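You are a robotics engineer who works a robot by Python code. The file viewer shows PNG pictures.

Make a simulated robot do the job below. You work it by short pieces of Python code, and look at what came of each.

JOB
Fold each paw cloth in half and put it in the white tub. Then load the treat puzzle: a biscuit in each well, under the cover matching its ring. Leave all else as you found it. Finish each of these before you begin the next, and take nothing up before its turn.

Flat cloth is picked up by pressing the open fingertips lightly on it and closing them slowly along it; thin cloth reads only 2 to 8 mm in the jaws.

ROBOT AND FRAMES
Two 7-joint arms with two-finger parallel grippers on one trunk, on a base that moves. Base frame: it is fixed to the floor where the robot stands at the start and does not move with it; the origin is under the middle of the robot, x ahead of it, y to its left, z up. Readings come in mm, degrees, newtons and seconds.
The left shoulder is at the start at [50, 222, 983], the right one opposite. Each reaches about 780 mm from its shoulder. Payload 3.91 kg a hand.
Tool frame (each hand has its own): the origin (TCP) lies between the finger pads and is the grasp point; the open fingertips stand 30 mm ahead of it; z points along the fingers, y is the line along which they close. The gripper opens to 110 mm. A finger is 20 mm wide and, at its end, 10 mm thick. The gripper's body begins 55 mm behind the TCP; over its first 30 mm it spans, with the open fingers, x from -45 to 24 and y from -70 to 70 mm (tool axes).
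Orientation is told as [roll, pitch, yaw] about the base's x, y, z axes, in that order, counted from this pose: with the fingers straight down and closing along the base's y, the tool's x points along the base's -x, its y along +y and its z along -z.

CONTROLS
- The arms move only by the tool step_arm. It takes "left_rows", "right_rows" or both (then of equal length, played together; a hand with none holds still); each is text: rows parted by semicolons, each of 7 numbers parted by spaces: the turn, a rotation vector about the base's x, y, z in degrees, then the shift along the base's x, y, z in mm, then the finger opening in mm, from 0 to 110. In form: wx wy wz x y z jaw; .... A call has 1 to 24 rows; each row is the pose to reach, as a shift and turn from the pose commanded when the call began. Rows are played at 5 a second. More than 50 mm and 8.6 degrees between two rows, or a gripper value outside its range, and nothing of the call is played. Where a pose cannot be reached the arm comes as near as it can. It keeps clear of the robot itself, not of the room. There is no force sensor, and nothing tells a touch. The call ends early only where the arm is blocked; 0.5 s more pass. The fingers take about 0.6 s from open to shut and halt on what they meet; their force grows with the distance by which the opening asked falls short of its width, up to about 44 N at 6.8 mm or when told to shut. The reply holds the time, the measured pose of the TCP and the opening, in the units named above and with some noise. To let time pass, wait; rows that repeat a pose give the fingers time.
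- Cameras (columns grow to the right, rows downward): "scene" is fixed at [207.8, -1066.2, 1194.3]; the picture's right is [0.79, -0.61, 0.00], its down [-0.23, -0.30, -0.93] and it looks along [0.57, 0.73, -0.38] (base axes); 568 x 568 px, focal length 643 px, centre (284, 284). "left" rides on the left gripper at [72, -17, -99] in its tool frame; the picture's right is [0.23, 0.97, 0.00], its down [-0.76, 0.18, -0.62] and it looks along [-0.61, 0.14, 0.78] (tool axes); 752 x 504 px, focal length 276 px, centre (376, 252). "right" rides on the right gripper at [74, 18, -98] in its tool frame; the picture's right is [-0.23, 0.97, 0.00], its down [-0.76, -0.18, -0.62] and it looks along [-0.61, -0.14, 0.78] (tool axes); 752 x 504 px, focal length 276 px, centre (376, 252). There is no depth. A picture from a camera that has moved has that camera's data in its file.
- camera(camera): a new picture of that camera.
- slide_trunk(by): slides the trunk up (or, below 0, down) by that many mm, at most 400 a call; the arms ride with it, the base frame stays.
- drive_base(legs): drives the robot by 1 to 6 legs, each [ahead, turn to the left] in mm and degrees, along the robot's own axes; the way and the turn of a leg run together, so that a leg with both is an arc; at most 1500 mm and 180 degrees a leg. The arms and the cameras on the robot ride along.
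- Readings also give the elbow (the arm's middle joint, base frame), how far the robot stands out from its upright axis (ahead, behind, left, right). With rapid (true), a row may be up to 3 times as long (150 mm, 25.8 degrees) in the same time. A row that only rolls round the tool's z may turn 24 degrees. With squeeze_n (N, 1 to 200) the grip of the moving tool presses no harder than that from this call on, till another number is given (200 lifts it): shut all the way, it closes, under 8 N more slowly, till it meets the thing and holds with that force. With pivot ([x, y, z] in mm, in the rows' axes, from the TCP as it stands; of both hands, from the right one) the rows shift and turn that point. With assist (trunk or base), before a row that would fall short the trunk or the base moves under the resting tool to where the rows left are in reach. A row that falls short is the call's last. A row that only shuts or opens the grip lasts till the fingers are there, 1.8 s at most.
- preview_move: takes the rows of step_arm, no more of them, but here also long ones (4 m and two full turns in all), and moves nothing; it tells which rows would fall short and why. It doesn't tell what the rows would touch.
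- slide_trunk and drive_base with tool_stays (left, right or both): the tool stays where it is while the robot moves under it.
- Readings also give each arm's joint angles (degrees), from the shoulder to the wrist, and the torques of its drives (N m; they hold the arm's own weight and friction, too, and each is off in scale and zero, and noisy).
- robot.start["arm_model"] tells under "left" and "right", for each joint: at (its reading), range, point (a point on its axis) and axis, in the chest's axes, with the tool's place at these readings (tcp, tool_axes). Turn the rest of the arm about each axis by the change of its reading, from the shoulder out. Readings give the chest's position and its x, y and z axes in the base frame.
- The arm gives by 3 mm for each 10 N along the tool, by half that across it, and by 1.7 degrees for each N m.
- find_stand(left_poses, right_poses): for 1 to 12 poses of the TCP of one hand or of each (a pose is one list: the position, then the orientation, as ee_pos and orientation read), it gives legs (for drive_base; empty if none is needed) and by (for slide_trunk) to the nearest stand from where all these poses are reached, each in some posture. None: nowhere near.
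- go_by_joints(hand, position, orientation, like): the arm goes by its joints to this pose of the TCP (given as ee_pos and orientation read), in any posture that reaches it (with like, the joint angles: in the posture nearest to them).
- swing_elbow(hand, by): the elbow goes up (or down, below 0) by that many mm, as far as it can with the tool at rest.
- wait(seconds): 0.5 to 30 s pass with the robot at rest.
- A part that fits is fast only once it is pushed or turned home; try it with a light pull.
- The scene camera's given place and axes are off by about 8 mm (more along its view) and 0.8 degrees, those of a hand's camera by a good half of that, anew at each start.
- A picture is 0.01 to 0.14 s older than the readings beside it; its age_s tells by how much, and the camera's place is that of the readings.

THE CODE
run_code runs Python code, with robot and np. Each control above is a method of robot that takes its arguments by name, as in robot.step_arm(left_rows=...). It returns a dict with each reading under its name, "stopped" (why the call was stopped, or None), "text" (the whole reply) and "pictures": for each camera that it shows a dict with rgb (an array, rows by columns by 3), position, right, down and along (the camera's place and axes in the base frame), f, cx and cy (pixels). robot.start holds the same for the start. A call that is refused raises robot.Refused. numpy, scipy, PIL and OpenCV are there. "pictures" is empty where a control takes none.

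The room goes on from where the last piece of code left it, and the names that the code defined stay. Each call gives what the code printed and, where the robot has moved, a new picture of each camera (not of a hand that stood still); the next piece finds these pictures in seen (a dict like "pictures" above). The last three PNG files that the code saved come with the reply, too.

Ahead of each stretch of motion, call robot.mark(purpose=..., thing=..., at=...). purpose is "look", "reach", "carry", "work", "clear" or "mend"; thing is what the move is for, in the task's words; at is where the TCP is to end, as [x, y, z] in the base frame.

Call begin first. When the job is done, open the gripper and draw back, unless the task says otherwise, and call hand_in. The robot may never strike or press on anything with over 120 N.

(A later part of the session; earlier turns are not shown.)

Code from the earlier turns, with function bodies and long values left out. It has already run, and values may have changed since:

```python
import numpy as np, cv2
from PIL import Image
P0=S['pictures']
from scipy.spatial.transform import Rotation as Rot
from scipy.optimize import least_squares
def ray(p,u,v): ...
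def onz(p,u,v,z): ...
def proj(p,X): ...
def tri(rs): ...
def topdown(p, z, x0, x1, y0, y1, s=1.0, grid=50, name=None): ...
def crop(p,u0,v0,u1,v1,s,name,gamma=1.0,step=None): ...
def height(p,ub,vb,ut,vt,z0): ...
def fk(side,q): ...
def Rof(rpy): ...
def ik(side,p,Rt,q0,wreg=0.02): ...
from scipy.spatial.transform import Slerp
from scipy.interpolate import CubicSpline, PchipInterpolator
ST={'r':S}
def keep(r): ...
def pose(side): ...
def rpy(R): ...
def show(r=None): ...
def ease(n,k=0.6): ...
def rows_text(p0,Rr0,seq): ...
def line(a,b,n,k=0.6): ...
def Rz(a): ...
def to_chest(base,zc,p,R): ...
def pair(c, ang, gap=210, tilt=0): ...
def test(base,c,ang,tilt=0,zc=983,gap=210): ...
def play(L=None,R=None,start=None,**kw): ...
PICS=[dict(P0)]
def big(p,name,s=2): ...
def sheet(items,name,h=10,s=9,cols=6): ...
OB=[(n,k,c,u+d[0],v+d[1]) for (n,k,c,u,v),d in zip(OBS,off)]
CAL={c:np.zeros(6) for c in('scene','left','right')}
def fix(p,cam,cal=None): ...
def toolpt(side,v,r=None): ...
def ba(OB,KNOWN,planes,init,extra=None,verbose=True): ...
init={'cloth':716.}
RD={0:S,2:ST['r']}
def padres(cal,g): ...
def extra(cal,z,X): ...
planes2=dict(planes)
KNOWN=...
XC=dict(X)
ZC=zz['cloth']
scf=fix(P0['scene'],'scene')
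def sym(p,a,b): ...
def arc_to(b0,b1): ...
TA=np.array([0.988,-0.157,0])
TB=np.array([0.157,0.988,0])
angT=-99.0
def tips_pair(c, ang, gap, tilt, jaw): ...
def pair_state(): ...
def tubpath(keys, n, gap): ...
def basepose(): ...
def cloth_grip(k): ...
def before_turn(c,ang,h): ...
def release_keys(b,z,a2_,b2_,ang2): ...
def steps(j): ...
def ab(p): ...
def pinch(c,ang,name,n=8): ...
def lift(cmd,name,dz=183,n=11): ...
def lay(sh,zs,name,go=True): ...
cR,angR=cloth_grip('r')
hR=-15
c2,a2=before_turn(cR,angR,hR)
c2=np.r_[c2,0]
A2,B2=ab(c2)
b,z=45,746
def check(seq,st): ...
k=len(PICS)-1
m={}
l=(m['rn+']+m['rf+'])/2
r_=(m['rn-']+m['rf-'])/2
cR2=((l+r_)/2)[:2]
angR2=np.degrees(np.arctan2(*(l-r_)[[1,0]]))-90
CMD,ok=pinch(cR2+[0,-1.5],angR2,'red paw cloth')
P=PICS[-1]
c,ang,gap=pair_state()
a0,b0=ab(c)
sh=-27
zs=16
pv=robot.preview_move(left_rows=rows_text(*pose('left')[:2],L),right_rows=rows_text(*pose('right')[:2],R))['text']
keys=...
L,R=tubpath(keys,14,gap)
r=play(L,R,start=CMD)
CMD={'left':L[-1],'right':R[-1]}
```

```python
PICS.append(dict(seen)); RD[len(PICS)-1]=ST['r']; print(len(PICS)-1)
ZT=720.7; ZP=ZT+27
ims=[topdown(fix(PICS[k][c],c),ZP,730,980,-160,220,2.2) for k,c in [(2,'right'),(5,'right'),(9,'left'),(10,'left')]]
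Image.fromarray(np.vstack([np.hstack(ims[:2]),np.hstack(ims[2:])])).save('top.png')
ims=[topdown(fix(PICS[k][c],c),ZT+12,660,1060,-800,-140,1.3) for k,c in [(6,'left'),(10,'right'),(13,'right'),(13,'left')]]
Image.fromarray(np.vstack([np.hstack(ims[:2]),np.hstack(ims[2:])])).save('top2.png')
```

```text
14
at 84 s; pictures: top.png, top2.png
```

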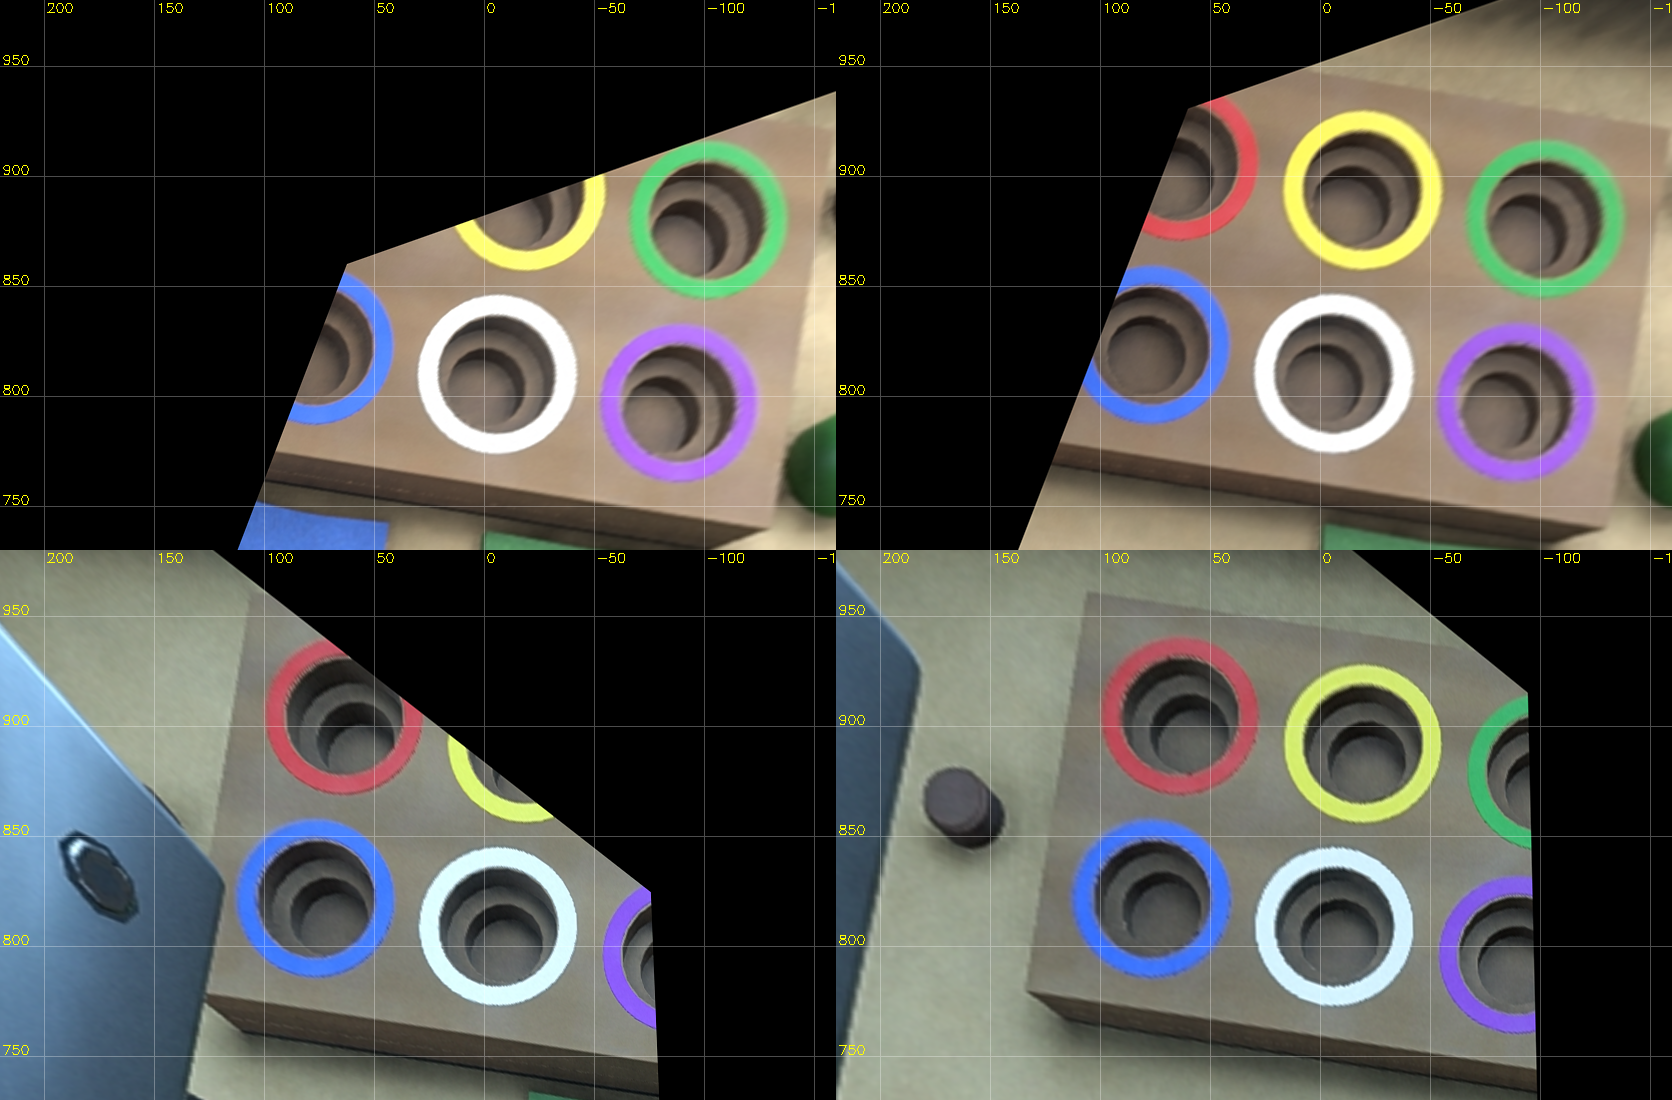

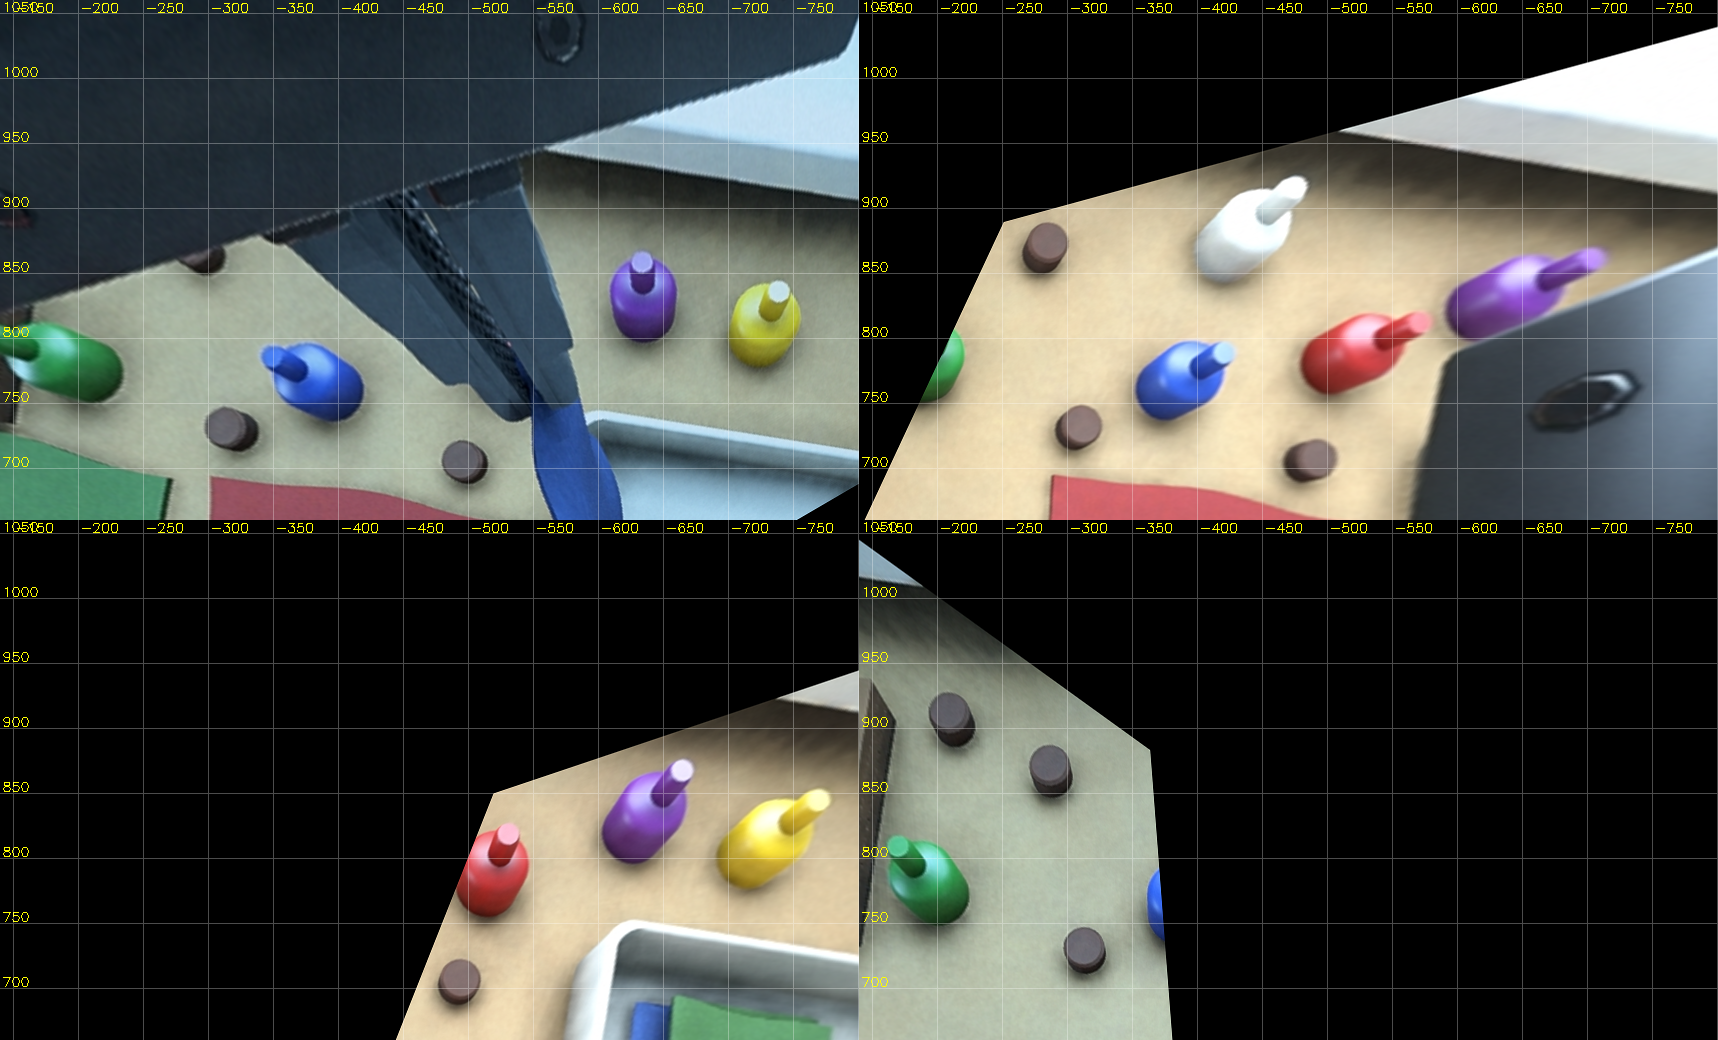

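```python
from scipy.ndimage import map_coordinates, gaussian_filter
def samp(p,Pw):
    uv=proj(p,Pw); im=p['rgb'].astype(float)
    ok=(uv[...,0]>1)&(uv[...,0]<im.shape[1]-1)&(uv[...,1]>1)&(uv[...,1]<im.shape[0]-1)
    return np.stack([map_coordinates(im[...,i],[uv[...,1]-.5,uv[...,0]-.5],order=1,mode='nearest') for i in range(3)],-1),ok
def fitcircle(p,c,r,z,w=4,fixr=False,ang=None):
    c=np.array(c[:2],float)
    for it in range(3):
        th=np.radians(np.arange(0,360,5) if ang is None else ang); rr=np.arange(r-w,r+w+.01,.2)
        Pw=np.stack([c[0]+np.outer(np.cos(th),rr),c[1]+np.outer(np.sin(th),rr),np.full((len(th),len(rr)),z)],-1)
        v,ok=samp(p,Pw); g=np.linalg.norm(gaussian_filter(v,(0,3,0),order=(0,1,0),mode='nearest'),axis=-1)
        j=g.argmax(1); good=ok.all(1)&(j>1)&(j<len(rr)-2)
        if good.sum()<12: return None
        pts=Pw[np.arange(len(th)),j][good,:2]
        f=lambda x: np.linalg.norm(pts-x[:2],axis=1)-(r if fixr else x[2])
        s=least_squares(f,[*c,r],loss='cauchy',f_scale=.4); c=s.x[:2]; r=r if fixr else s.x[2]; w=max(2.5,w*.75)
    return c,r,good.mean(),np.median(np.abs(s.fun))
W0={'purple':(797,-89),'white':(810,-6),'blue':(823,77),'green':(880,-102),'yellow':(893,-19),'red':(906,64)}
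OW=[]
for k,c in [(2,'right'),(5,'right'),(9,'left'),(10,'left'),(0,'scene')]:
    p=fix(PICS[k][c],c)
    for n,w0 in W0.items():
        f=fitcircle(p,w0,36,ZP)
        if f and f[2]>.7: print(k,c,n,f[0],round(f[1],2),round(f[2],2),round(f[3],2)); OW.append(('W'+n,k,c,*proj(p,[*f[0],ZP])))
KN={'green':(778,-205),'blue':(765,-383),'white':(872,-425),'red':(787,-515),'purple':(828,-628),'yellow':(807,-718)}
man=[('green',0,'scene',244.7,283.3),('blue',0,'scene',309.7,323.3),('white',0,'scene',385.3,314),('red',0,'scene',384,353),('purple',0,'scene',475.2,376),('yellow',0,'scene',532,414.5),
('yellow',6,'left',213,184.5),('purple',6,'left',292.5,234.5),('blue',6,'left',489,278),('green',6,'left',575,330),
('blue',10,'right',601,213.5),('white',10,'right',717,210),('red',10,'right',615,284),('purple',10,'right',644,325),
('red',13,'right',698,35),('purple',13,'right',715.5,159),('yellow',13,'right',667,238),('green',13,'left',181,213),('green',5,'right',550,288),('blue',9,'right',658,278)]
sheet([(f'{n} {k}{c[0]}',PICS[k][c],(u,v)) for (n,k,c,u,v) in man],'sheet.png',h=16,s=7,cols=7)
```

```text
2 right purple [797.1 -88.6] 35.8 1.0 0.11
2 right white [810.1  -5.9] 36.05 1.0 0.1
2 right green [ 880.2 -101.6] 35.53 0.88 0.12
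5 right purple [797.5 -89. ] 35.76 1.0 0.11
5 right white [810.4  -6.1] 36.0 1.0 0.1
5 right green [ 880.6 -102. ] 35.52 1.0 0.13
5 right yellow [893.8 -19.2] 35.86 1.0 0.1
9 left white [809.2  -6.2] 35.79 1.0 0.1
9 left blue [822.1  76.9] 35.78 1.0 0.1
10 left white [809.   -6.4] 35.81 1.0 0.1
10 left blue [821.9  76.7] 35.72 1.0 0.1
10 left yellow [892.2 -19.2] 35.67 1.0 0.1
10 left red [904.6  63.8] 35.67 1.0 0.12
0 scene purple [798.1 -86. ] 37.13 1.0 0.59
0 scene white [811.2  -3.7] 36.17 1.0 0.44
0 scene blue [824.1  79.8] 37.58 1.0 0.8
0 scene green [883.  -98.7] 35.86 1.0 0.54
0 scene yellow [895.1 -16.2] 36.06 1.0 0.48
0 scene red [903.9  61.2] 33.7 1.0 0.92
at 84 s; pictures: sheet.png
```

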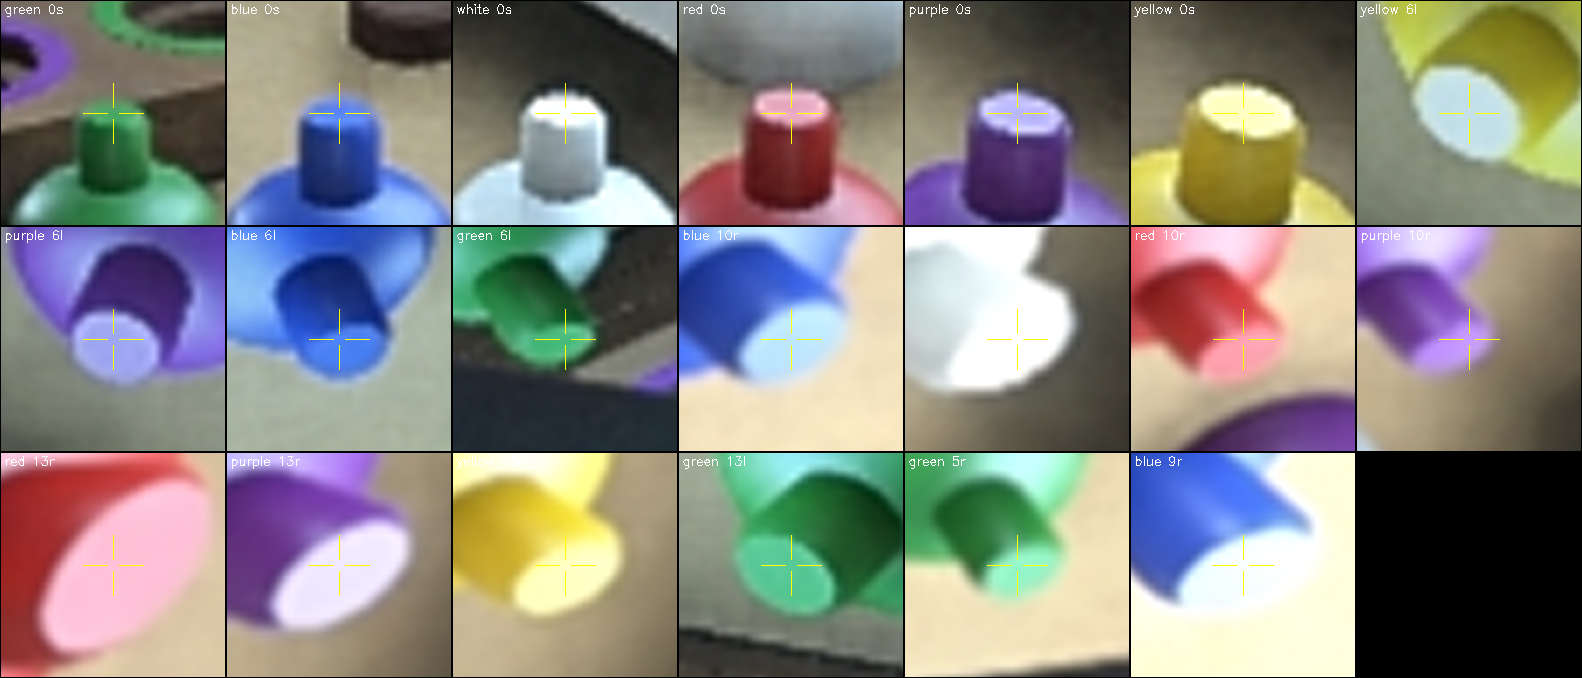

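```python
offs=[(0,0),(0,-.4),(0,-.7),(0,-1),(.5,0),(.5,-.3),(-.2,-.1),(.4,1),(.3,1.5),(-1,.5),(.2,.5),(-.8,0),(0,.7),(-2,.7),(1.7,.2),(.3,1.4),(0,1.3),(-1,1.5),(.7,1),(.7,.3)]
OK_=[('K'+n,k,c,u+d[0],v+d[1]) for (n,k,c,u,v),d in zip(man,offs)]
OWh=[o for o in OW if o[2]!='scene']
OBall=[o for o in OB]+OK_+OWh
init.update(XC); pl3=dict(planes2); pl3['rf-']='cloth'
for n,v in KN.items(): init['K'+n]=np.array([*v,778.]); pl3['K'+n]='knob'
for n,v in W0.items(): init['W'+n]=np.array([*v,ZP]); pl3['W'+n]='puz'
init['knob']=778.; init['puz']=ZP
def extra2(cal,z,X):
    out=extra(cal,z,X)+[(z['cloth']-724.4)/.5]
    W=lambda n:X['W'+n][:2]
    out+=list((W('purple')+W('blue')-2*W('white'))/.2)+list((W('green')+W('red')-2*W('yellow'))/.2)+list((W('green')-W('purple')-W('red')+W('blue'))/.2)
    return out
cal,zz,X=ba(OBall,KNOWN,pl3,init,extra2)
for n in X:
    if n[0] in 'KW': print(n,X[n])
CAL.update(cal); XC.update(X); scf=fix(P0['scene'],'scene'); ZP=zz['puz']; ZK=zz['knob']
B0={'b1':(505,-242),'b2':(731,-312),'b3':(705,-494),'b4':(871,-286),'b5':(912,-208),'b6':(872,175)}
views=[('b1',0,'right'),('b1',0,'left'),('b1',13,'left'),('b1',0,'scene'),('b2',6,'left'),('b2',12,'left'),('b2',10,'right'),('b2',13,'left'),('b3',6,'left'),('b3',12,'right'),('b3',13,'right'),('b3',0,'scene'),('b4',10,'right'),('b4',13,'left'),('b4',5,'right'),('b4',0,'scene'),('b5',13,'left'),('b5',5,'right'),('b5',2,'right'),('b5',0,'scene'),('b6',10,'left'),('b6',0,'scene')]
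tiles=[]
for n,k,c in views:
    x,y=B0[n]; t=topdown(fix(PICS[k][c],c),733,x-30,x+30,y-30,y+30,4,grid=10); cv2.putText(t,f'{n} {k}{c[0]}',(80,235),0,.5,(255,255,255),1); tiles.append(t[:240,:240])
while len(tiles)%6: tiles.append(np.zeros_like(tiles[0]))
Image.fromarray(np.vstack([np.hstack(tiles[i:i+6]) for i in range(0,len(tiles),6)])).save('sheet.png')
```

```text
rms 0.24519532881929 known [ 0.6  0.2 -0.1 -0.5  0.6  0.5 -0.8  0.6  0.8 -0.5 -0.1 -0.7  0.6  0. ]
scene [-4.78, -1.82, 20.73, -0.13, -0.51, 0.91]
left [-2.28, 1.44, 4.39, 0.24, -0.25, -0.19]
right [1.38, -4.41, 1.75, -0.38, -0.36, -0.22]
{'cloth': np.float64(724.5357605964485), 'g0': np.float64(9.6604753318194), 'g1': np.float64(0.637003757271926), 'g2': np.float64(29.946983275416425), 'knob': np.float64(769.7370762960328), 'puz': np.float64(747.6687026179271)} sd [0.4 0.2 0.2 0.5 0.7 1. ]
worst [(('Kblue', 0, 'scene'), np.float64(0.8)), (('bn-', 0, 'left'), np.float64(0.8)), (('bn-', 0, 'scene'), np.float64(0.7)), (('bf-', 0, 'scene'), np.float64(0.6)), (('rn-', 0, 'scene'), np.float64(0.6))]
Kblue [ 766.8 -386.7  769.8]
Kgreen [ 781.3 -194.   769.8]
Kpurple [ 830.4 -635.   769.7]
Kred [ 787.6 -517.9  769.7]
Kwhite [ 877.9 -433.2  769.8]
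Kyellow [ 810.5 -727.2  769.7]
Wblue [822.8  76.7 747.7]
Wgreen [ 880.1 -102.4  747.6]
Wpurple [796.9 -89.4 747.7]
Wred [905.9  63.7 747.7]
Wwhite [809.9  -6.3 747.6]
Wyellow [893.  -19.3 747.7]
at 84 s; pictures: sheet.png
```

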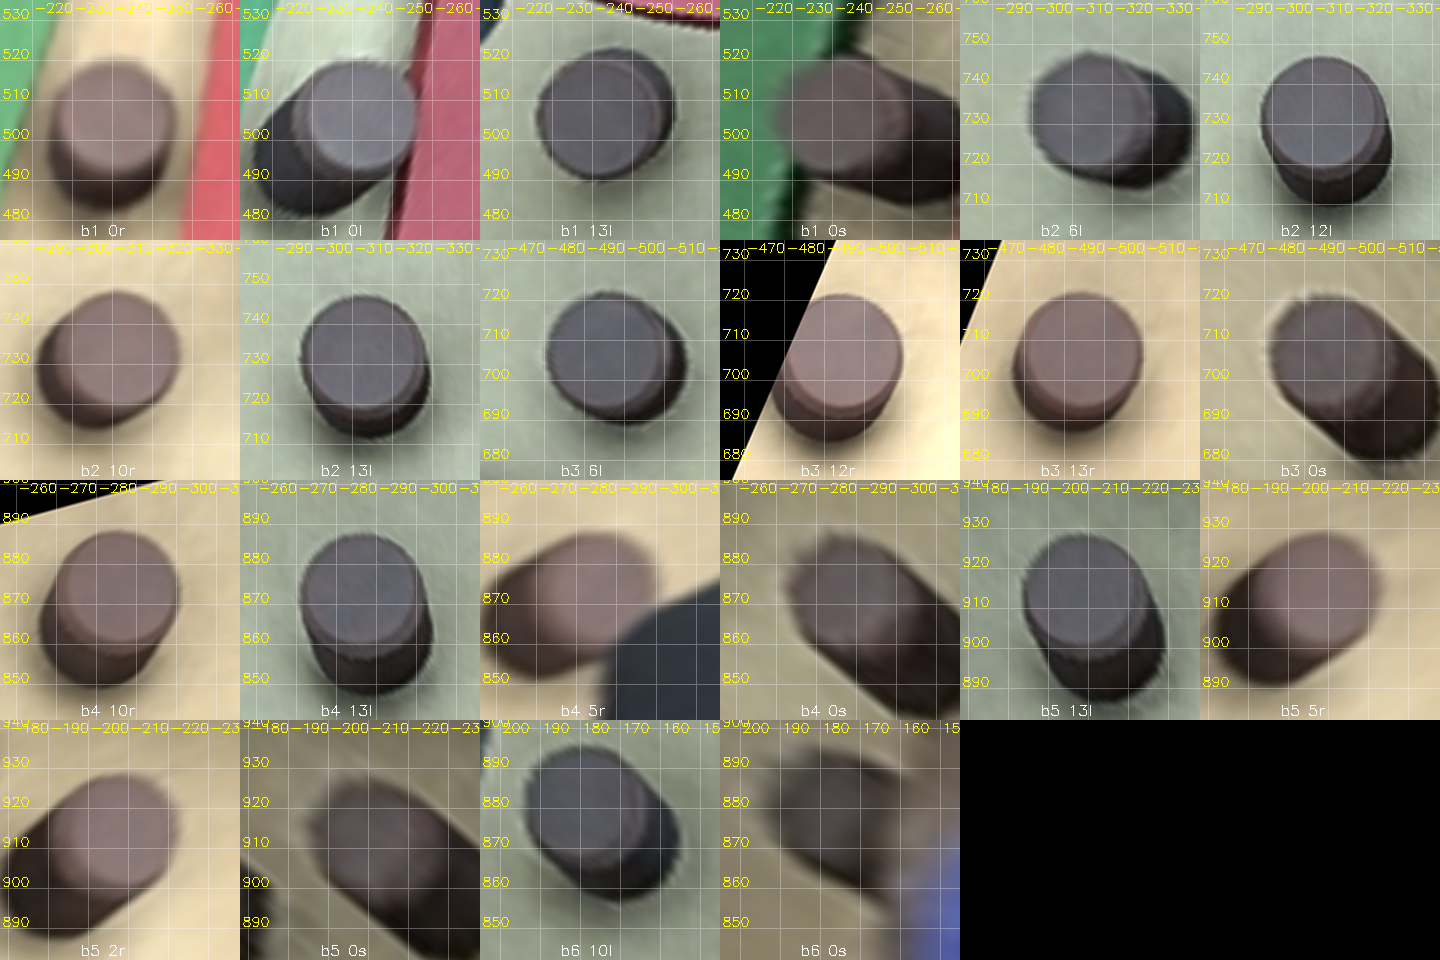

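```python
BIS={'b1':(505.3,-240.5),'b2':(731.7,-312),'b3':(706,-494),'b4':(872.3,-286),'b5':(913,-208),'b6':(880,178.7)}
def overlay(p,circles,box,s,name=None):
    u0,v0,u1,v1=box; im=crop(p,u0,v0,u1,v1,s,None)
    th=np.radians(np.arange(0,361,6))
    for (x,y,z,r),col in circles:
        uv=(proj(p,np.stack([x+r*np.cos(th),y+r*np.sin(th),0*th+z],1))-[u0,v0])*s
        for q in uv: cv2.circle(im,(int(round(q[0])),int(round(q[1]))),1,col,-1)
    if name: Image.fromarray(im).save(name)
    return im
def covc(n,x=None,dz=0):
    x=XC['K'+n] if x is None else x
    return [((x[0],x[1],z+dz,r),c) for z,r,c in [(720.7,24,(255,0,255)),(743,24,(0,255,255)),(751,8,(255,0,0)),(769,8,(0,0,255))]]
a=overlay(scf,covc('yellow')+covc('purple'),(445,365,560,470),8)
pp=fix(PICS[13]['right'],'right'); b=overlay(pp,covc('yellow')+covc('purple'),(608,112,738,252),6)
Image.fromarray(np.hstack([a,b])).save('c1.png')
pp=fix(PICS[9]['left'],'left'); x,y,_=XC['Wwhite']
for nm,r0,z,w in [('ring in',27,ZP,1.5)]: print(nm,fitcircle(pp,(x,y),r0,z,w))
a=overlay(pp,[((x,y,ZP,26.5),(255,0,0)),((x,y,ZP-10,26.5),(0,255,255)),((x,y,ZP-10,19),(255,255,0)),((x,y,ZP-24,19),(255,0,255))],(35,70,165,190),7)
pp=fix(PICS[2]['right'],'right');b=overlay(pp,[((x,y,ZP,26.5),(255,0,0)),((x,y,ZP-10,26.5),(0,255,255)),((x,y,ZP-10,19),(255,255,0)),((x,y,ZP-24,19),(255,0,255))],(575,75,700,195),7)
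Image.fromarray(np.hstack([a,b])).save('c2.png')
TN=np.array([0.989,-0.148,0]); TT=np.array([0.148,0.989,0]); TO=np.array([468.,0,0])
def nt(p): p=np.r_[np.asarray(p,float)[:2],0]; return np.array([(p-TO)@TN,(p-TO)@TT])
pl_=fix(PICS[10]['left'],'left')
print('sill corner top',tri([ray(scf,235,201),ray(pl_,88,303)]))
for z in (780,800,820,840):
    print(z,'top edge',nt(onz(scf,568,368,z)),nt(onz(scf,400,283,z)),nt(onz(scf,235,201,z)),' bottom edge',nt(onz(scf,568,397,z)),nt(onz(scf,235,212,z)),nt(onz(fix(PICS[13]['right'],'right'),693,285,z)),nt(onz(pl_,0,203,z)))
```

```text
ring in (array([809.1,  -6.3]), np.float64(27.154472794594877), np.float64(1.0), np.float64(0.10298825078901075))
sill corner top (array([1041.7,  233.4,  775.4]), [8.7, 8.7])
780 top edge [ 550.6 -631.1] [ 549.6 -302.4] [541.6 322.6]  bottom edge [ 495.2 -675.4] [500.1 234.3] [ 496.  -745.4] [528.7 145.6]
800 top edge [ 519.1 -652.7] [ 518.1 -340.2] [510.5 254.2]  bottom edge [ 466.3 -694.9] [471.  170.3] [ 469.4 -718.5] [499.8 129.6]
820 top edge [ 487.5 -674.4] [ 486.5 -378. ] [479.3 185.8]  bottom edge [ 437.4 -714.4] [441.9 106.2] [ 442.8 -691.6] [471.  113.5]
840 top edge [ 455.9 -696.1] [ 455.  -415.8] [448.2 117.4]  bottom edge [ 408.6 -733.9] [412.8  42.1] [ 416.2 -664.7] [442.1  97.5]
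at 84 s; pictures: c1.png, c2.png
```

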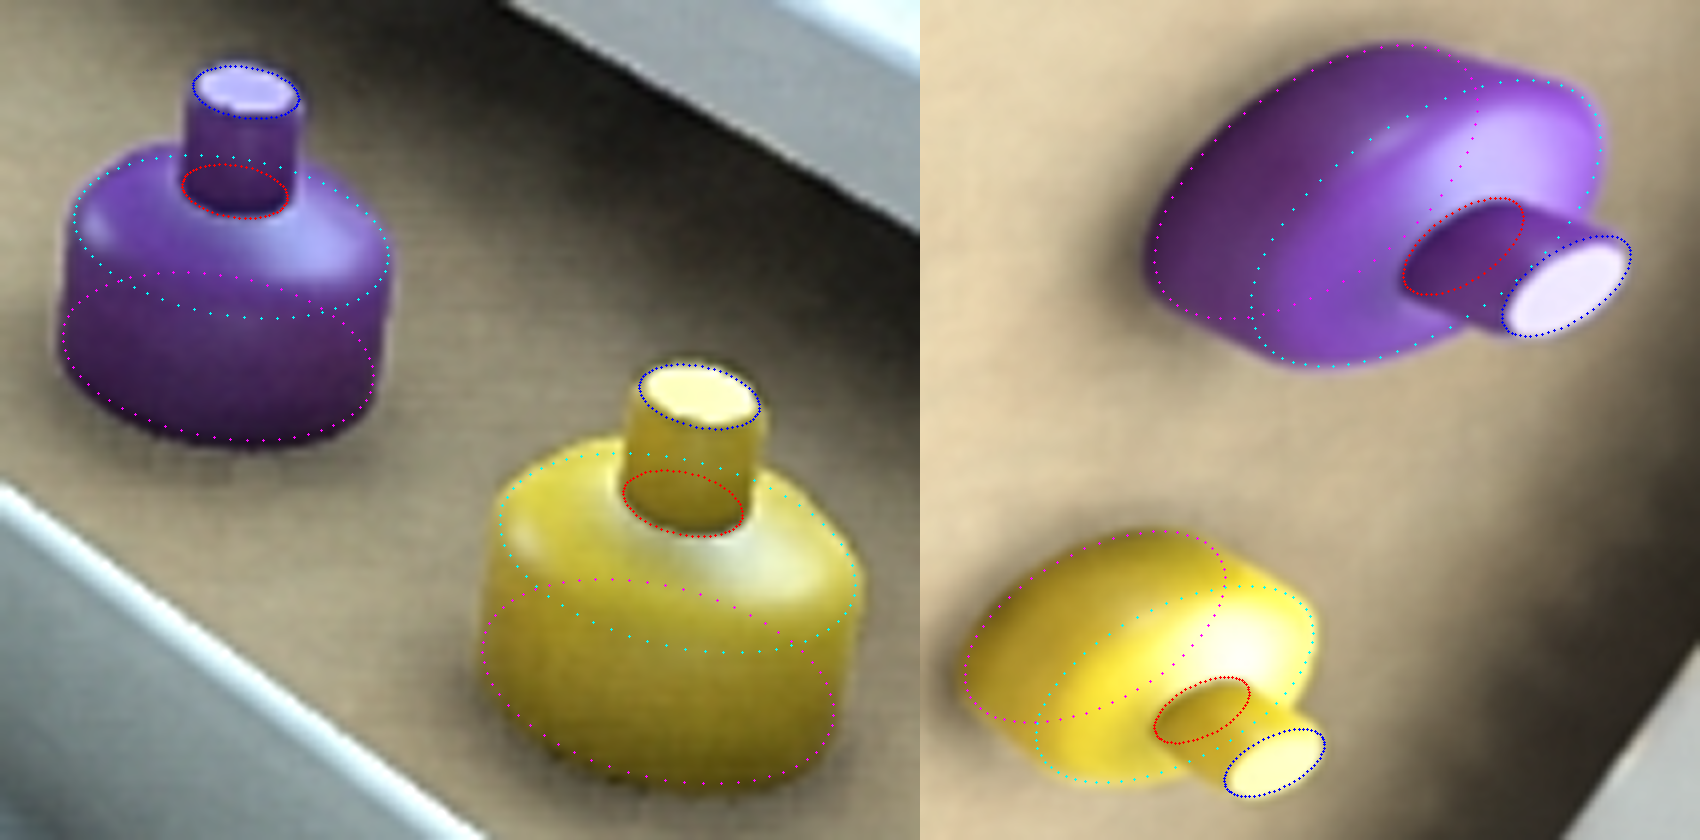

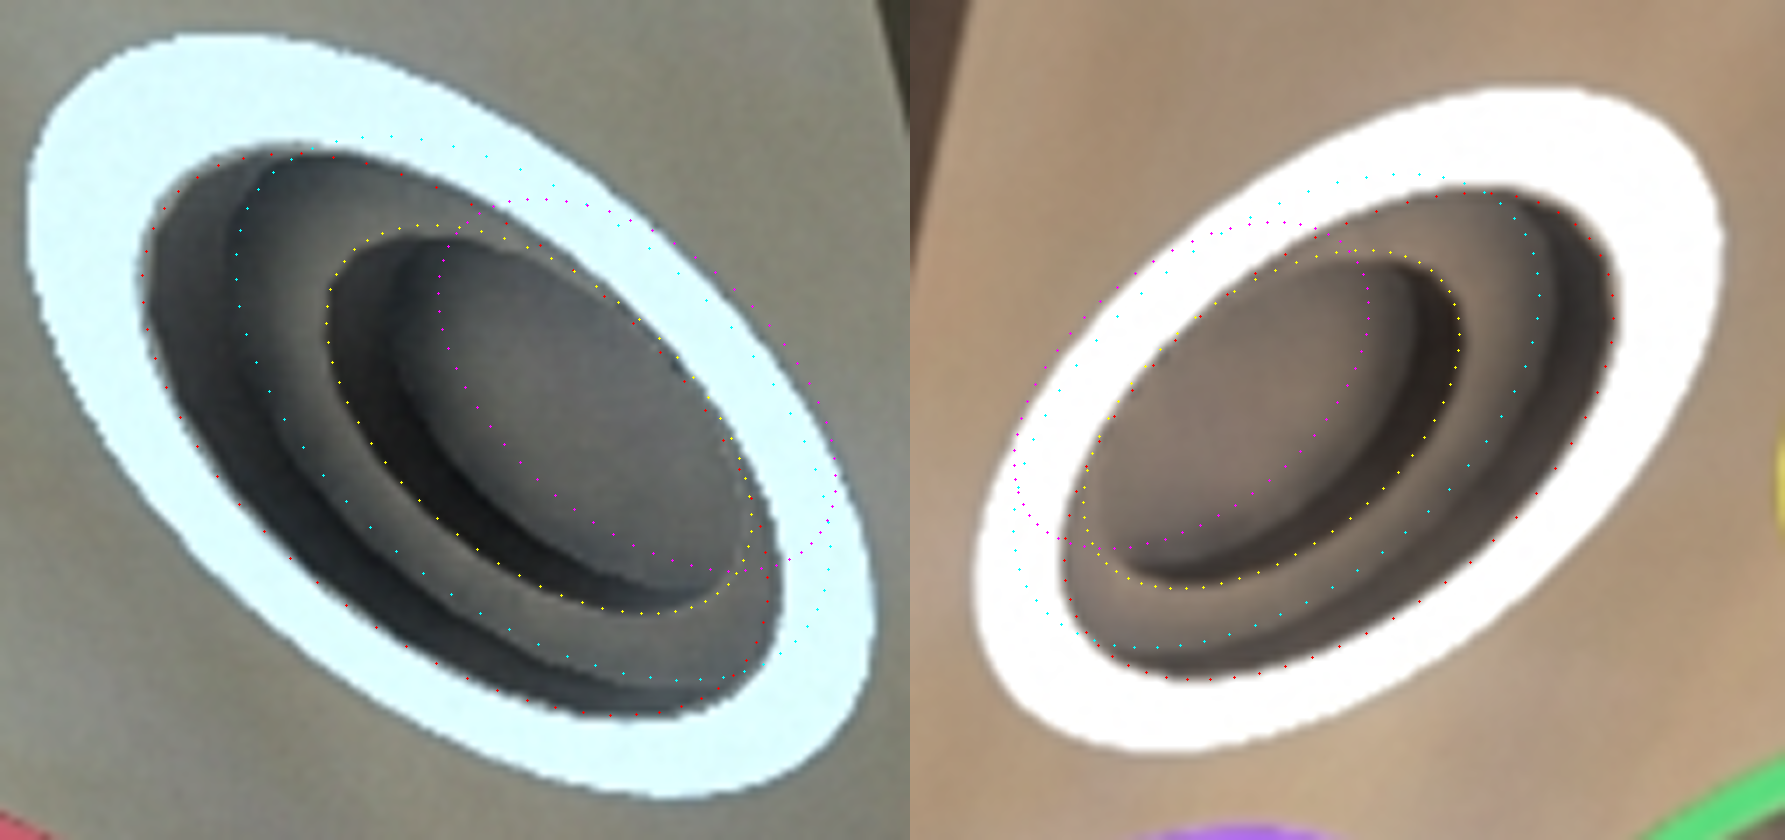

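```python
print('sill',tri([ray(scf,235,212),ray(pl_,86,312)]),tri([ray(scf,235,201),ray(pl_,88,303)]))
WELL={n:XC['W'+n][:2].copy() for n in W0}; KNOB={n:XC['K'+n][:2].copy() for n in KN}
def Rtilt(az,tilt):
    d=np.array([np.cos(np.radians(az)),np.sin(np.radians(az)),0]); s,c=np.sin(np.radians(tilt)),np.cos(np.radians(tilt))
    z=s*d+[0,0,-c]; x=c*d+[0,0,s]; return np.stack([x,np.cross(z,x),z],1)
def tcp_at(tip,R): return np.asarray(tip,float)-30*R[:,2]
def shoulder(base,side): return np.array(base[:2])+Rz(base[2])[:2,:2]@[50,222 if side=='left' else -222]
def azim(base,side,xy):
    d=np.asarray(xy)[:2]-shoulder(base,side); return np.degrees(np.arctan2(d[1],d[0]))
def reach(base,side,xy,z,tilt,daz=0,zc=980):
    az=azim(base,side,xy)+daz; R=Rtilt(az,tilt); p=tcp_at([*xy,z],R)
    pc,Rc=to_chest(base,zc,p,R); q,e=ik(side,pc,Rc,np.array([85,20,-85,70,-90,70,10.]))
    return az,q,e,np.linalg.norm(np.asarray(xy)-shoulder(base,side))
def stand(t,d,hrel): return (*(TO+TT*t-TN*d)[:2],hrel-8.5)
for Pst in [stand(-80,100,5),stand(-80,140,5)]:
    print('stand',np.array(Pst))
    for n in KNOB:
        for lab,xy,z in(('cover',KNOB[n],757),('well',WELL[n],776)):
            az,q,e,D=reach(Pst,'right',xy,z,25); print(f'  R {lab} {n} D={D:.0f} az={az:.0f}',q,round(e,1))
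    for n,xy in BIS.items():
        for s in('right','left'):
            az,q,e,D=reach(Pst,s,xy,727,15)
            if e<1: print(f'  {s} {n} D={D:.0f} az={az:.0f}',q,round(e,1))
```

```text
sill (array([1081.9,  282. ,  742.9]), [6.4, 6.4]) (array([1041.7,  233.4,  775.4]), [8.7, 8.7])
stand [357.3 -64.3  -3.5]
  R cover green D=399 az=14 [  80.6   43.4  -84.7  124.7 -118.8   81.8   64.7] 0.0
  R well green D=521 az=21 [  87.6   21.6  -87.8   94.1 -111.1   74.9   50.3] 0.0
  R cover blue D=386 az=-15 [  80.8   73.2  -85.   127.8 -117.5   78.7   68.3] 0.0
  R well blue D=564 az=40 [  89.    -4.2  -89.8   81.1 -108.1   71.6   44.1] 0.0
  R cover white D=505 az=-17 [  83.4   61.2  -85.8   98.4 -113.2   73.3   53.4] 0.0
  R well white D=503 az=34 [  87.4   10.8  -88.1   99.1 -112.    76.1   52.7] 0.0
  R cover red D=456 az=-30 [  82.3   81.   -86.1  111.3 -114.1   73.9   60.7] 0.0
  R well red D=622 az=35 [  89.7   -9.   -90.6   59.1 -103.1   67.9   32.8] 0.0
  R cover purple D=557 az=-38 [  83.6   75.5  -86.5   83.1 -109.    69.2   46.1] 0.0
  R well purple D=450 az=26 [  85.6   25.2  -86.2  112.9 -114.2   80.    58.9] 0.0
  R cover yellow D=605 az=-46 [  84.2   75.4  -87.    66.2 -105.1   66.6   37.2] 0.0
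  R well yellow D=568 az=28 [  88.9    7.3  -89.5   79.9 -108.    71.5   43.4] 0.0
  left b1 D=404 az=-78 [  82.9  -17.8  -95.7  114.8 -110.5   81.9   59.5] 0.0
  right b2 D=339 az=-4 [  79.9   63.5  -87.8  129.8 -111.8   81.8   68.1] 0.0
  left b2 D=560 az=-56 [  86.1  -18.8  -94.    69.  -101.4   73.9   36.8] 0.0
  right b3 D=374 az=-33 [  80.8   88.9  -89.1  121.9 -108.3   76.5   65.5] 0.0
  right b4 D=479 az=0 [  84.5   42.9  -89.9   95.4 -105.9   76.9   50.5] 0.0
  right b5 D=526 az=9 [  85.8   27.5  -91.4   81.3 -103.4   75.1   43.2] 0.0
  left b5 D=611 az=-36 [ 86.1 -10.5 -92.3  45.4 -97.8  72.4  24.3] 0.0
  left b6 D=460 az=3 [  83.3   55.7  -88.8  100.6 -106.5   77.2   53.2] 0.0
stand [317.7 -58.4  -3.5]
  R cover green D=436 az=12 [  82.    41.2  -85.4  116.  -117.4   79.3   60.8] 0.0
  R well green D=556 az=19 [  88.5   18.5  -88.8   83.6 -108.9   72.4   45.2] 0.0
  R cover blue D=426 az=-14 [  81.4   68.3  -84.8  118.6 -116.3   77.2   63.5] 0.0
  R well blue D=591 az=38 [  89.5   -5.8  -90.2   71.7 -106.    69.8   39.4] 0.0
  R cover white D=545 az=-16 [  84.7   55.   -86.8   86.9 -111.1   71.2   47.6] 0.0
  R well white D=533 az=31 [  88.2    9.6  -88.7   90.6 -110.3   73.9   48.7] 0.0
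  R cover red D=493 az=-28 [  82.7   74.6  -85.8  101.7 -112.9   72.7   55.6] 0.0
  R well red D=652 az=32 [ 89.7 -14.3 -90.5  43.4 -99.9  66.4  24.2] 0.0
  R cover purple D=592 az=-36 [  84.8   67.8  -87.1   71.1 -106.9   67.7   39.7] 0.0
  R well purple D=483 az=24 [  86.5   23.9  -86.9  104.4 -112.9   77.6   55.1] 0.0
  R cover yellow D=637 az=-44 [  85.4   66.1  -87.7   51.8 -102.2   65.2   29.3] 0.0
  R well yellow D=600 az=26 [  89.5    3.9  -90.1   68.3 -105.4   69.4   37.6] 0.0
  left b1 D=419 az=-73 [  83.5  -14.6  -95.   111.  -109.7   81.    57.7] 0.0
  right b2 D=379 az=-4 [  81.2   59.7  -88.1  120.7 -110.1   80.5   63.4] 0.0
  right b3 D=410 az=-31 [  81.1   82.5  -88.4  113.3 -107.    76.2   60.6] 0.0
  right b4 D=518 az=-0 [  85.4   37.8  -90.6   83.6 -103.7   75.3   44.5] 0.0
  right b5 D=564 az=8 [  86.3   22.1  -91.6   67.7 -100.9   73.6   36.2] 0.0
  left b6 D=499 az=2 [  84.5   49.5  -89.6   89.5 -104.6   75.8   47.5] 0.0
at 84 s; pictures: none, as the robot has not moved
```

```python
def tip_of(st): return st[0]+30*st[1][:,2]
def path(st,keys,n):
    # st: start (tcp,R,jaw); keys: (t in rows, tip or None, R or None, jaw or None). Eases out of the start and into the end.
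    def curve(K):
        t=np.array([k[0] for k in K],float); v=np.array([k[1] for k in K],float)
        if t[-1]<n: t=np.r_[t,n]; v=np.concatenate([v,v[-1:]])
        e=0.6
        return PchipInterpolator(np.r_[-e,t,n+e],np.concatenate([v[:1],v,v[-1:]]))
    fp=curve([(0,tip_of(st))]+[(k[0],k[1]) for k in keys if k[1] is not None])
    RK=[(0,st[1])]+[(k[0],k[2]) for k in keys if k[2] is not None]
    if len(RK)==1: RK.append((n,st[1]))
    cum=np.cumsum([0]+[Rot.from_matrix(b[1]@a[1].T).magnitude()+1e-6 for a,b in zip(RK[:-1],RK[1:])])
    fs=curve([(k[0],c) for k,c in zip(RK,cum)]); sl=Slerp(cum,Rot.from_matrix([k[1] for k in RK]))
    JK=[(0,st[2])]+[(k[0],k[3]) for k in keys if k[3] is not None]
    out=[]
    for t in range(1,n+1):
        R=sl(np.clip(fs(t),0,cum[-1])).as_matrix()
        out.append((tcp_at(fp(t),R),R,float(np.clip(np.interp(t,[k[0] for k in JK],[k[1] for k in JK]),0,110))))
    return out
def move_base_frame(bfrom,bto,p,R):
    M=Rz(bto[2]-bfrom[2]); return np.r_[bto[:2],0]+M@(np.asarray(p,float)-np.r_[bfrom[:2],0]), M@R
CUSP=np.array([113,-48,-3.5]); PST=np.array([340,-62,-3.5]); b0=basepose()
TB_=20
azR=azim(CUSP,'right',BIS['b1']); RR=Rtilt(azR,TB_); tipR=np.array([*BIS['b1'],726.5])-85*RR[:,2]
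azL=azim(PST,'left',BIS['b6']); RL=Rtilt(azL,TB_); tipL=np.array([*BIS['b6'],726.5])-100*RL[:,2]
tR,QR=move_base_frame(CUSP,b0,tipR,RR); tL,QL=move_base_frame(PST,b0,tipL,RL); print(azR,azL,tR,tL)
seqs={}
for s,(t_,Q) in {'left':(tL,QL),'right':(tR,QR)}.items():
    st=CMD[s]; t0=tip_of(st)
    k=[(1,t0+TB*1+[0,0,1],None,12),(2,t0+TB*2+[0,0,3],None,22),(3,t0+TB*4+[0,0,7],st[1],26)]
    if s=='left': k+=[(5,t0+TB*11+[0,0,26],None,None),(7,t0+TB*17+[0,0,50],None,None),(14,None,None,26),(20,None,None,50),(24,t_,Q,50)]
    else: k+=[(5,t0+TB*11+[0,0,26],None,None),(7,t0+TB*17-TA*5+[0,0,50],None,None),(14,np.r_[(t0+t_)[:2]/2,822],None,26),(20,None,None,50),(24,t_,Q,50)]
    seqs[s]=path(st,k,24); print(s,check(seqs[s],st))
for l,r_ in zip(seqs['left'],seqs['right']):
    print(tip_of(l),tip_of(r_),'cams',round(np.linalg.norm(l[0]+l[1]@[72,-17,-99]-r_[0]-r_[1]@[74,18,-98])))
```

```text
5.159243949350813 2.6632200817107226 [ 236.2 -696.6  806.4] [ 684.3 -607.3  820.5]
left (np.float64(14.4), np.float64(9.2))
right (np.float64(22.2), np.float64(3.7))
[ 663.7 -669.4  755. ] [ 456.8 -636.6  755. ] cams 64
[ 663.8 -668.4  757. ] [ 456.9 -635.6  757. ] cams 64
[ 664.2 -666.4  761. ] [ 457.2 -633.6  761. ] cams 64
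[ 664.7 -663.1  769.2] [ 457.9 -630.4  769.2] cams 64
[ 665.3 -659.5  780. ] [ 458.3 -626.7  780. ] cams 64
[ 665.7 -656.4  794.1] [ 457.1 -622.5  793.4] cams 68
[ 666.2 -653.6  804. ] [ 454.3 -620.   804. ] cams 73
[ 666.9 -650.6  806.2] [ 447.7 -622.1  808.5] cams 84
[ 667.8 -647.3  808.2] [ 435.1 -627.6  812.5] cams 102
[ 668.9 -643.9  810.1] [ 418.4 -635.5  815.8] cams 126
[ 670.1 -640.4  811.7] [ 399.3 -644.5  818.5] cams 156
[ 671.5 -636.8  813.2] [ 379.8 -653.5  820.4] cams 188
[ 672.9 -633.1  814.5] [ 361.5 -661.4  821.6] cams 221
[ 674.3 -629.5  815.7] [ 346.4 -667.1  822. ] cams 253
[ 675.8 -626.   816.7] [ 332.8 -671.3  821.6] cams 283
[ 677.3 -622.7  817.6] [ 318.3 -675.6  820.4] cams 316
[ 678.7 -619.5  818.3] [ 303.5 -679.7  818.6] cams 348
[ 680.  -616.6  818.9] [ 288.9 -683.5  816.5] cams 380
[ 681.2 -614.   819.4] [ 275.  -687.1  814.2] cams 409
[ 682.2 -611.7  819.8] [ 262.5 -690.3  811.9] cams 435
[ 683.1 -609.9  820.1] [ 251.8 -692.9  809.7] cams 457
[ 683.8 -608.5  820.3] [ 243.5 -694.9  808. ] cams 474
[ 684.2 -607.6  820.4] [ 238.1 -696.2  806.8] cams 484
[ 684.3 -607.3  820.5] [ 236.2 -696.6  806.4] cams 488
at 84 s; pictures: none, as the robot has not moved
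```

```python
st=CMD['left']; t0=tip_of(st)
k=[(1,t0+TB*1+[0,0,1],None,12),(2,t0+TB*2+[0,0,3],None,22),(3,t0+TB*4+[0,0,7],st[1],26),(5,t0+TB*11+[0,0,26],None,None),(7,t0+TB*17+[0,0,50],None,None),(14,None,None,26),(20,None,None,50),(24,tL,Rz(-18)@QL,50)]
seqs['left']=path(st,k,24); print(check(seqs['left'],st))
def go(L=None,R=None,purpose=None,thing=None,who=None,**kw):
    a={}
    if L is not None: a['left_rows']=rows_text(*CMD['left'][:2],L)
    if R is not None: a['right_rows']=rows_text(*CMD['right'][:2],R)
    for s,q in(('left',L),('right',R)):
        if q is not None:
            md,mr=check(q,CMD[s]); assert md<49.5 and mr<8.55,(s,md,mr)
    pv=robot.preview_move(**a)['text']
    assert pv.startswith('every'),pv
    if purpose:
        q={'left':L,'right':R}[who or ('right' if R is not None else 'left')]
        robot.mark(purpose=purpose,thing=thing,at=[round(float(v),1) for v in q[-1][0]])
    r=keep(robot.step_arm(**a,**kw))
    if L is not None: CMD['left']=L[-1]
    if R is not None: CMD['right']=R[-1]
    if r['stopped']: print(r['text']); raise RuntimeError(r['stopped'])
    return r
r=go(seqs['left'],seqs['right'],'clear','red paw cloth'); show()
```

```text
(np.float64(14.4), np.float64(8.0))
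t 89.7 stopped None base [227.6, -280.3, -64.1] chest [227.4, -284.3, 979.7]
  left [681.1, -597.4, 848.7] [-0.1, 20.1, 104.0] w 50.6 q [90.4, 62.4, -81.4, 108.6, -98.4, 81.9, 34.5] elb [746.0, -261.0, 984.0]
  right [229.9, -688.0, 834.6] [-0.2, 20.2, 124.6] w 49.6 q [104.8, 57.5, -97.8, 136.5, -100.2, 80.6, 71.6] elb [-92.0, -686.0, 1022.0]
at 90 s; pictures: scene, right, left
```

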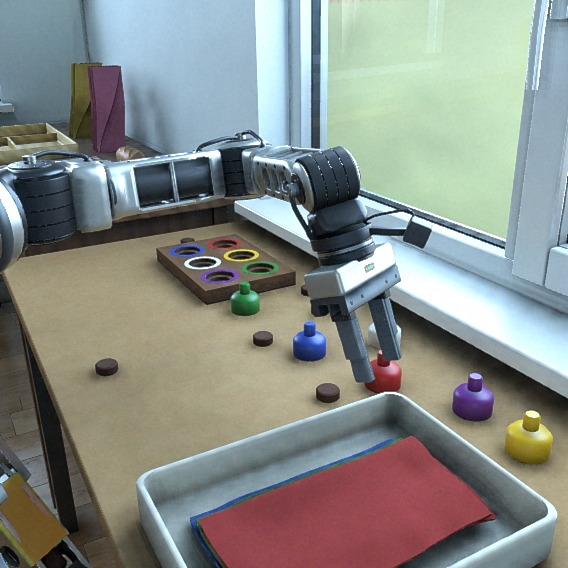

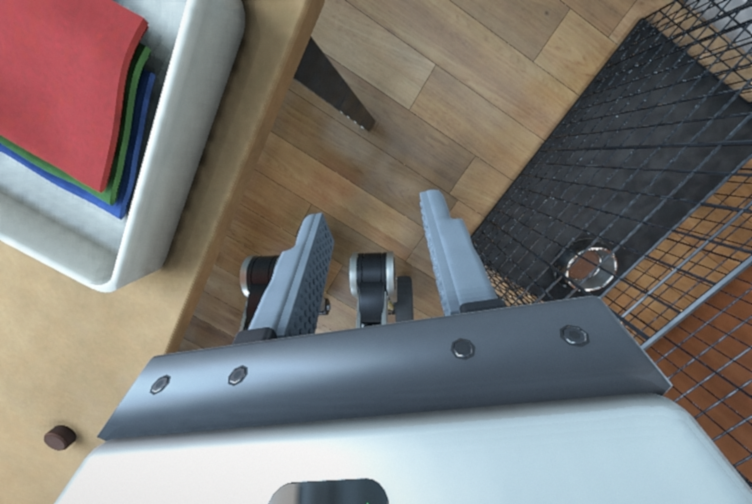

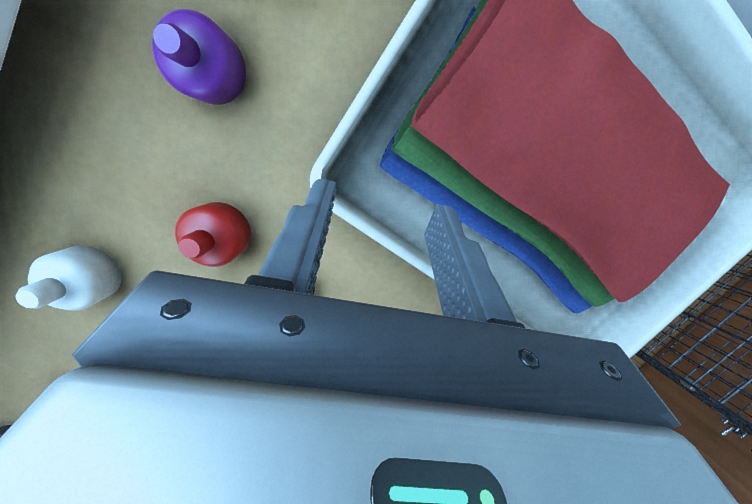

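```python
def snap():
    PICS.append(dict(seen)); RD[len(PICS)-1]=ST['r']; return PICS[-1]
P=snap()
a=topdown(fix(P['left'],'left'),748,370,750,-850,-520,2.2); b=topdown(fix(P['scene'],'scene'),748,370,750,-850,-520,2.2)
Image.fromarray(np.hstack([a,b])).save('top.png')
crop(P['right'],0,0,200,260,4,'c1.png'); crop(P['scene'],170,420,520,568,4,'c2.png');
```

```text
at 90 s; pictures: top.png, c1.png, c2.png
```

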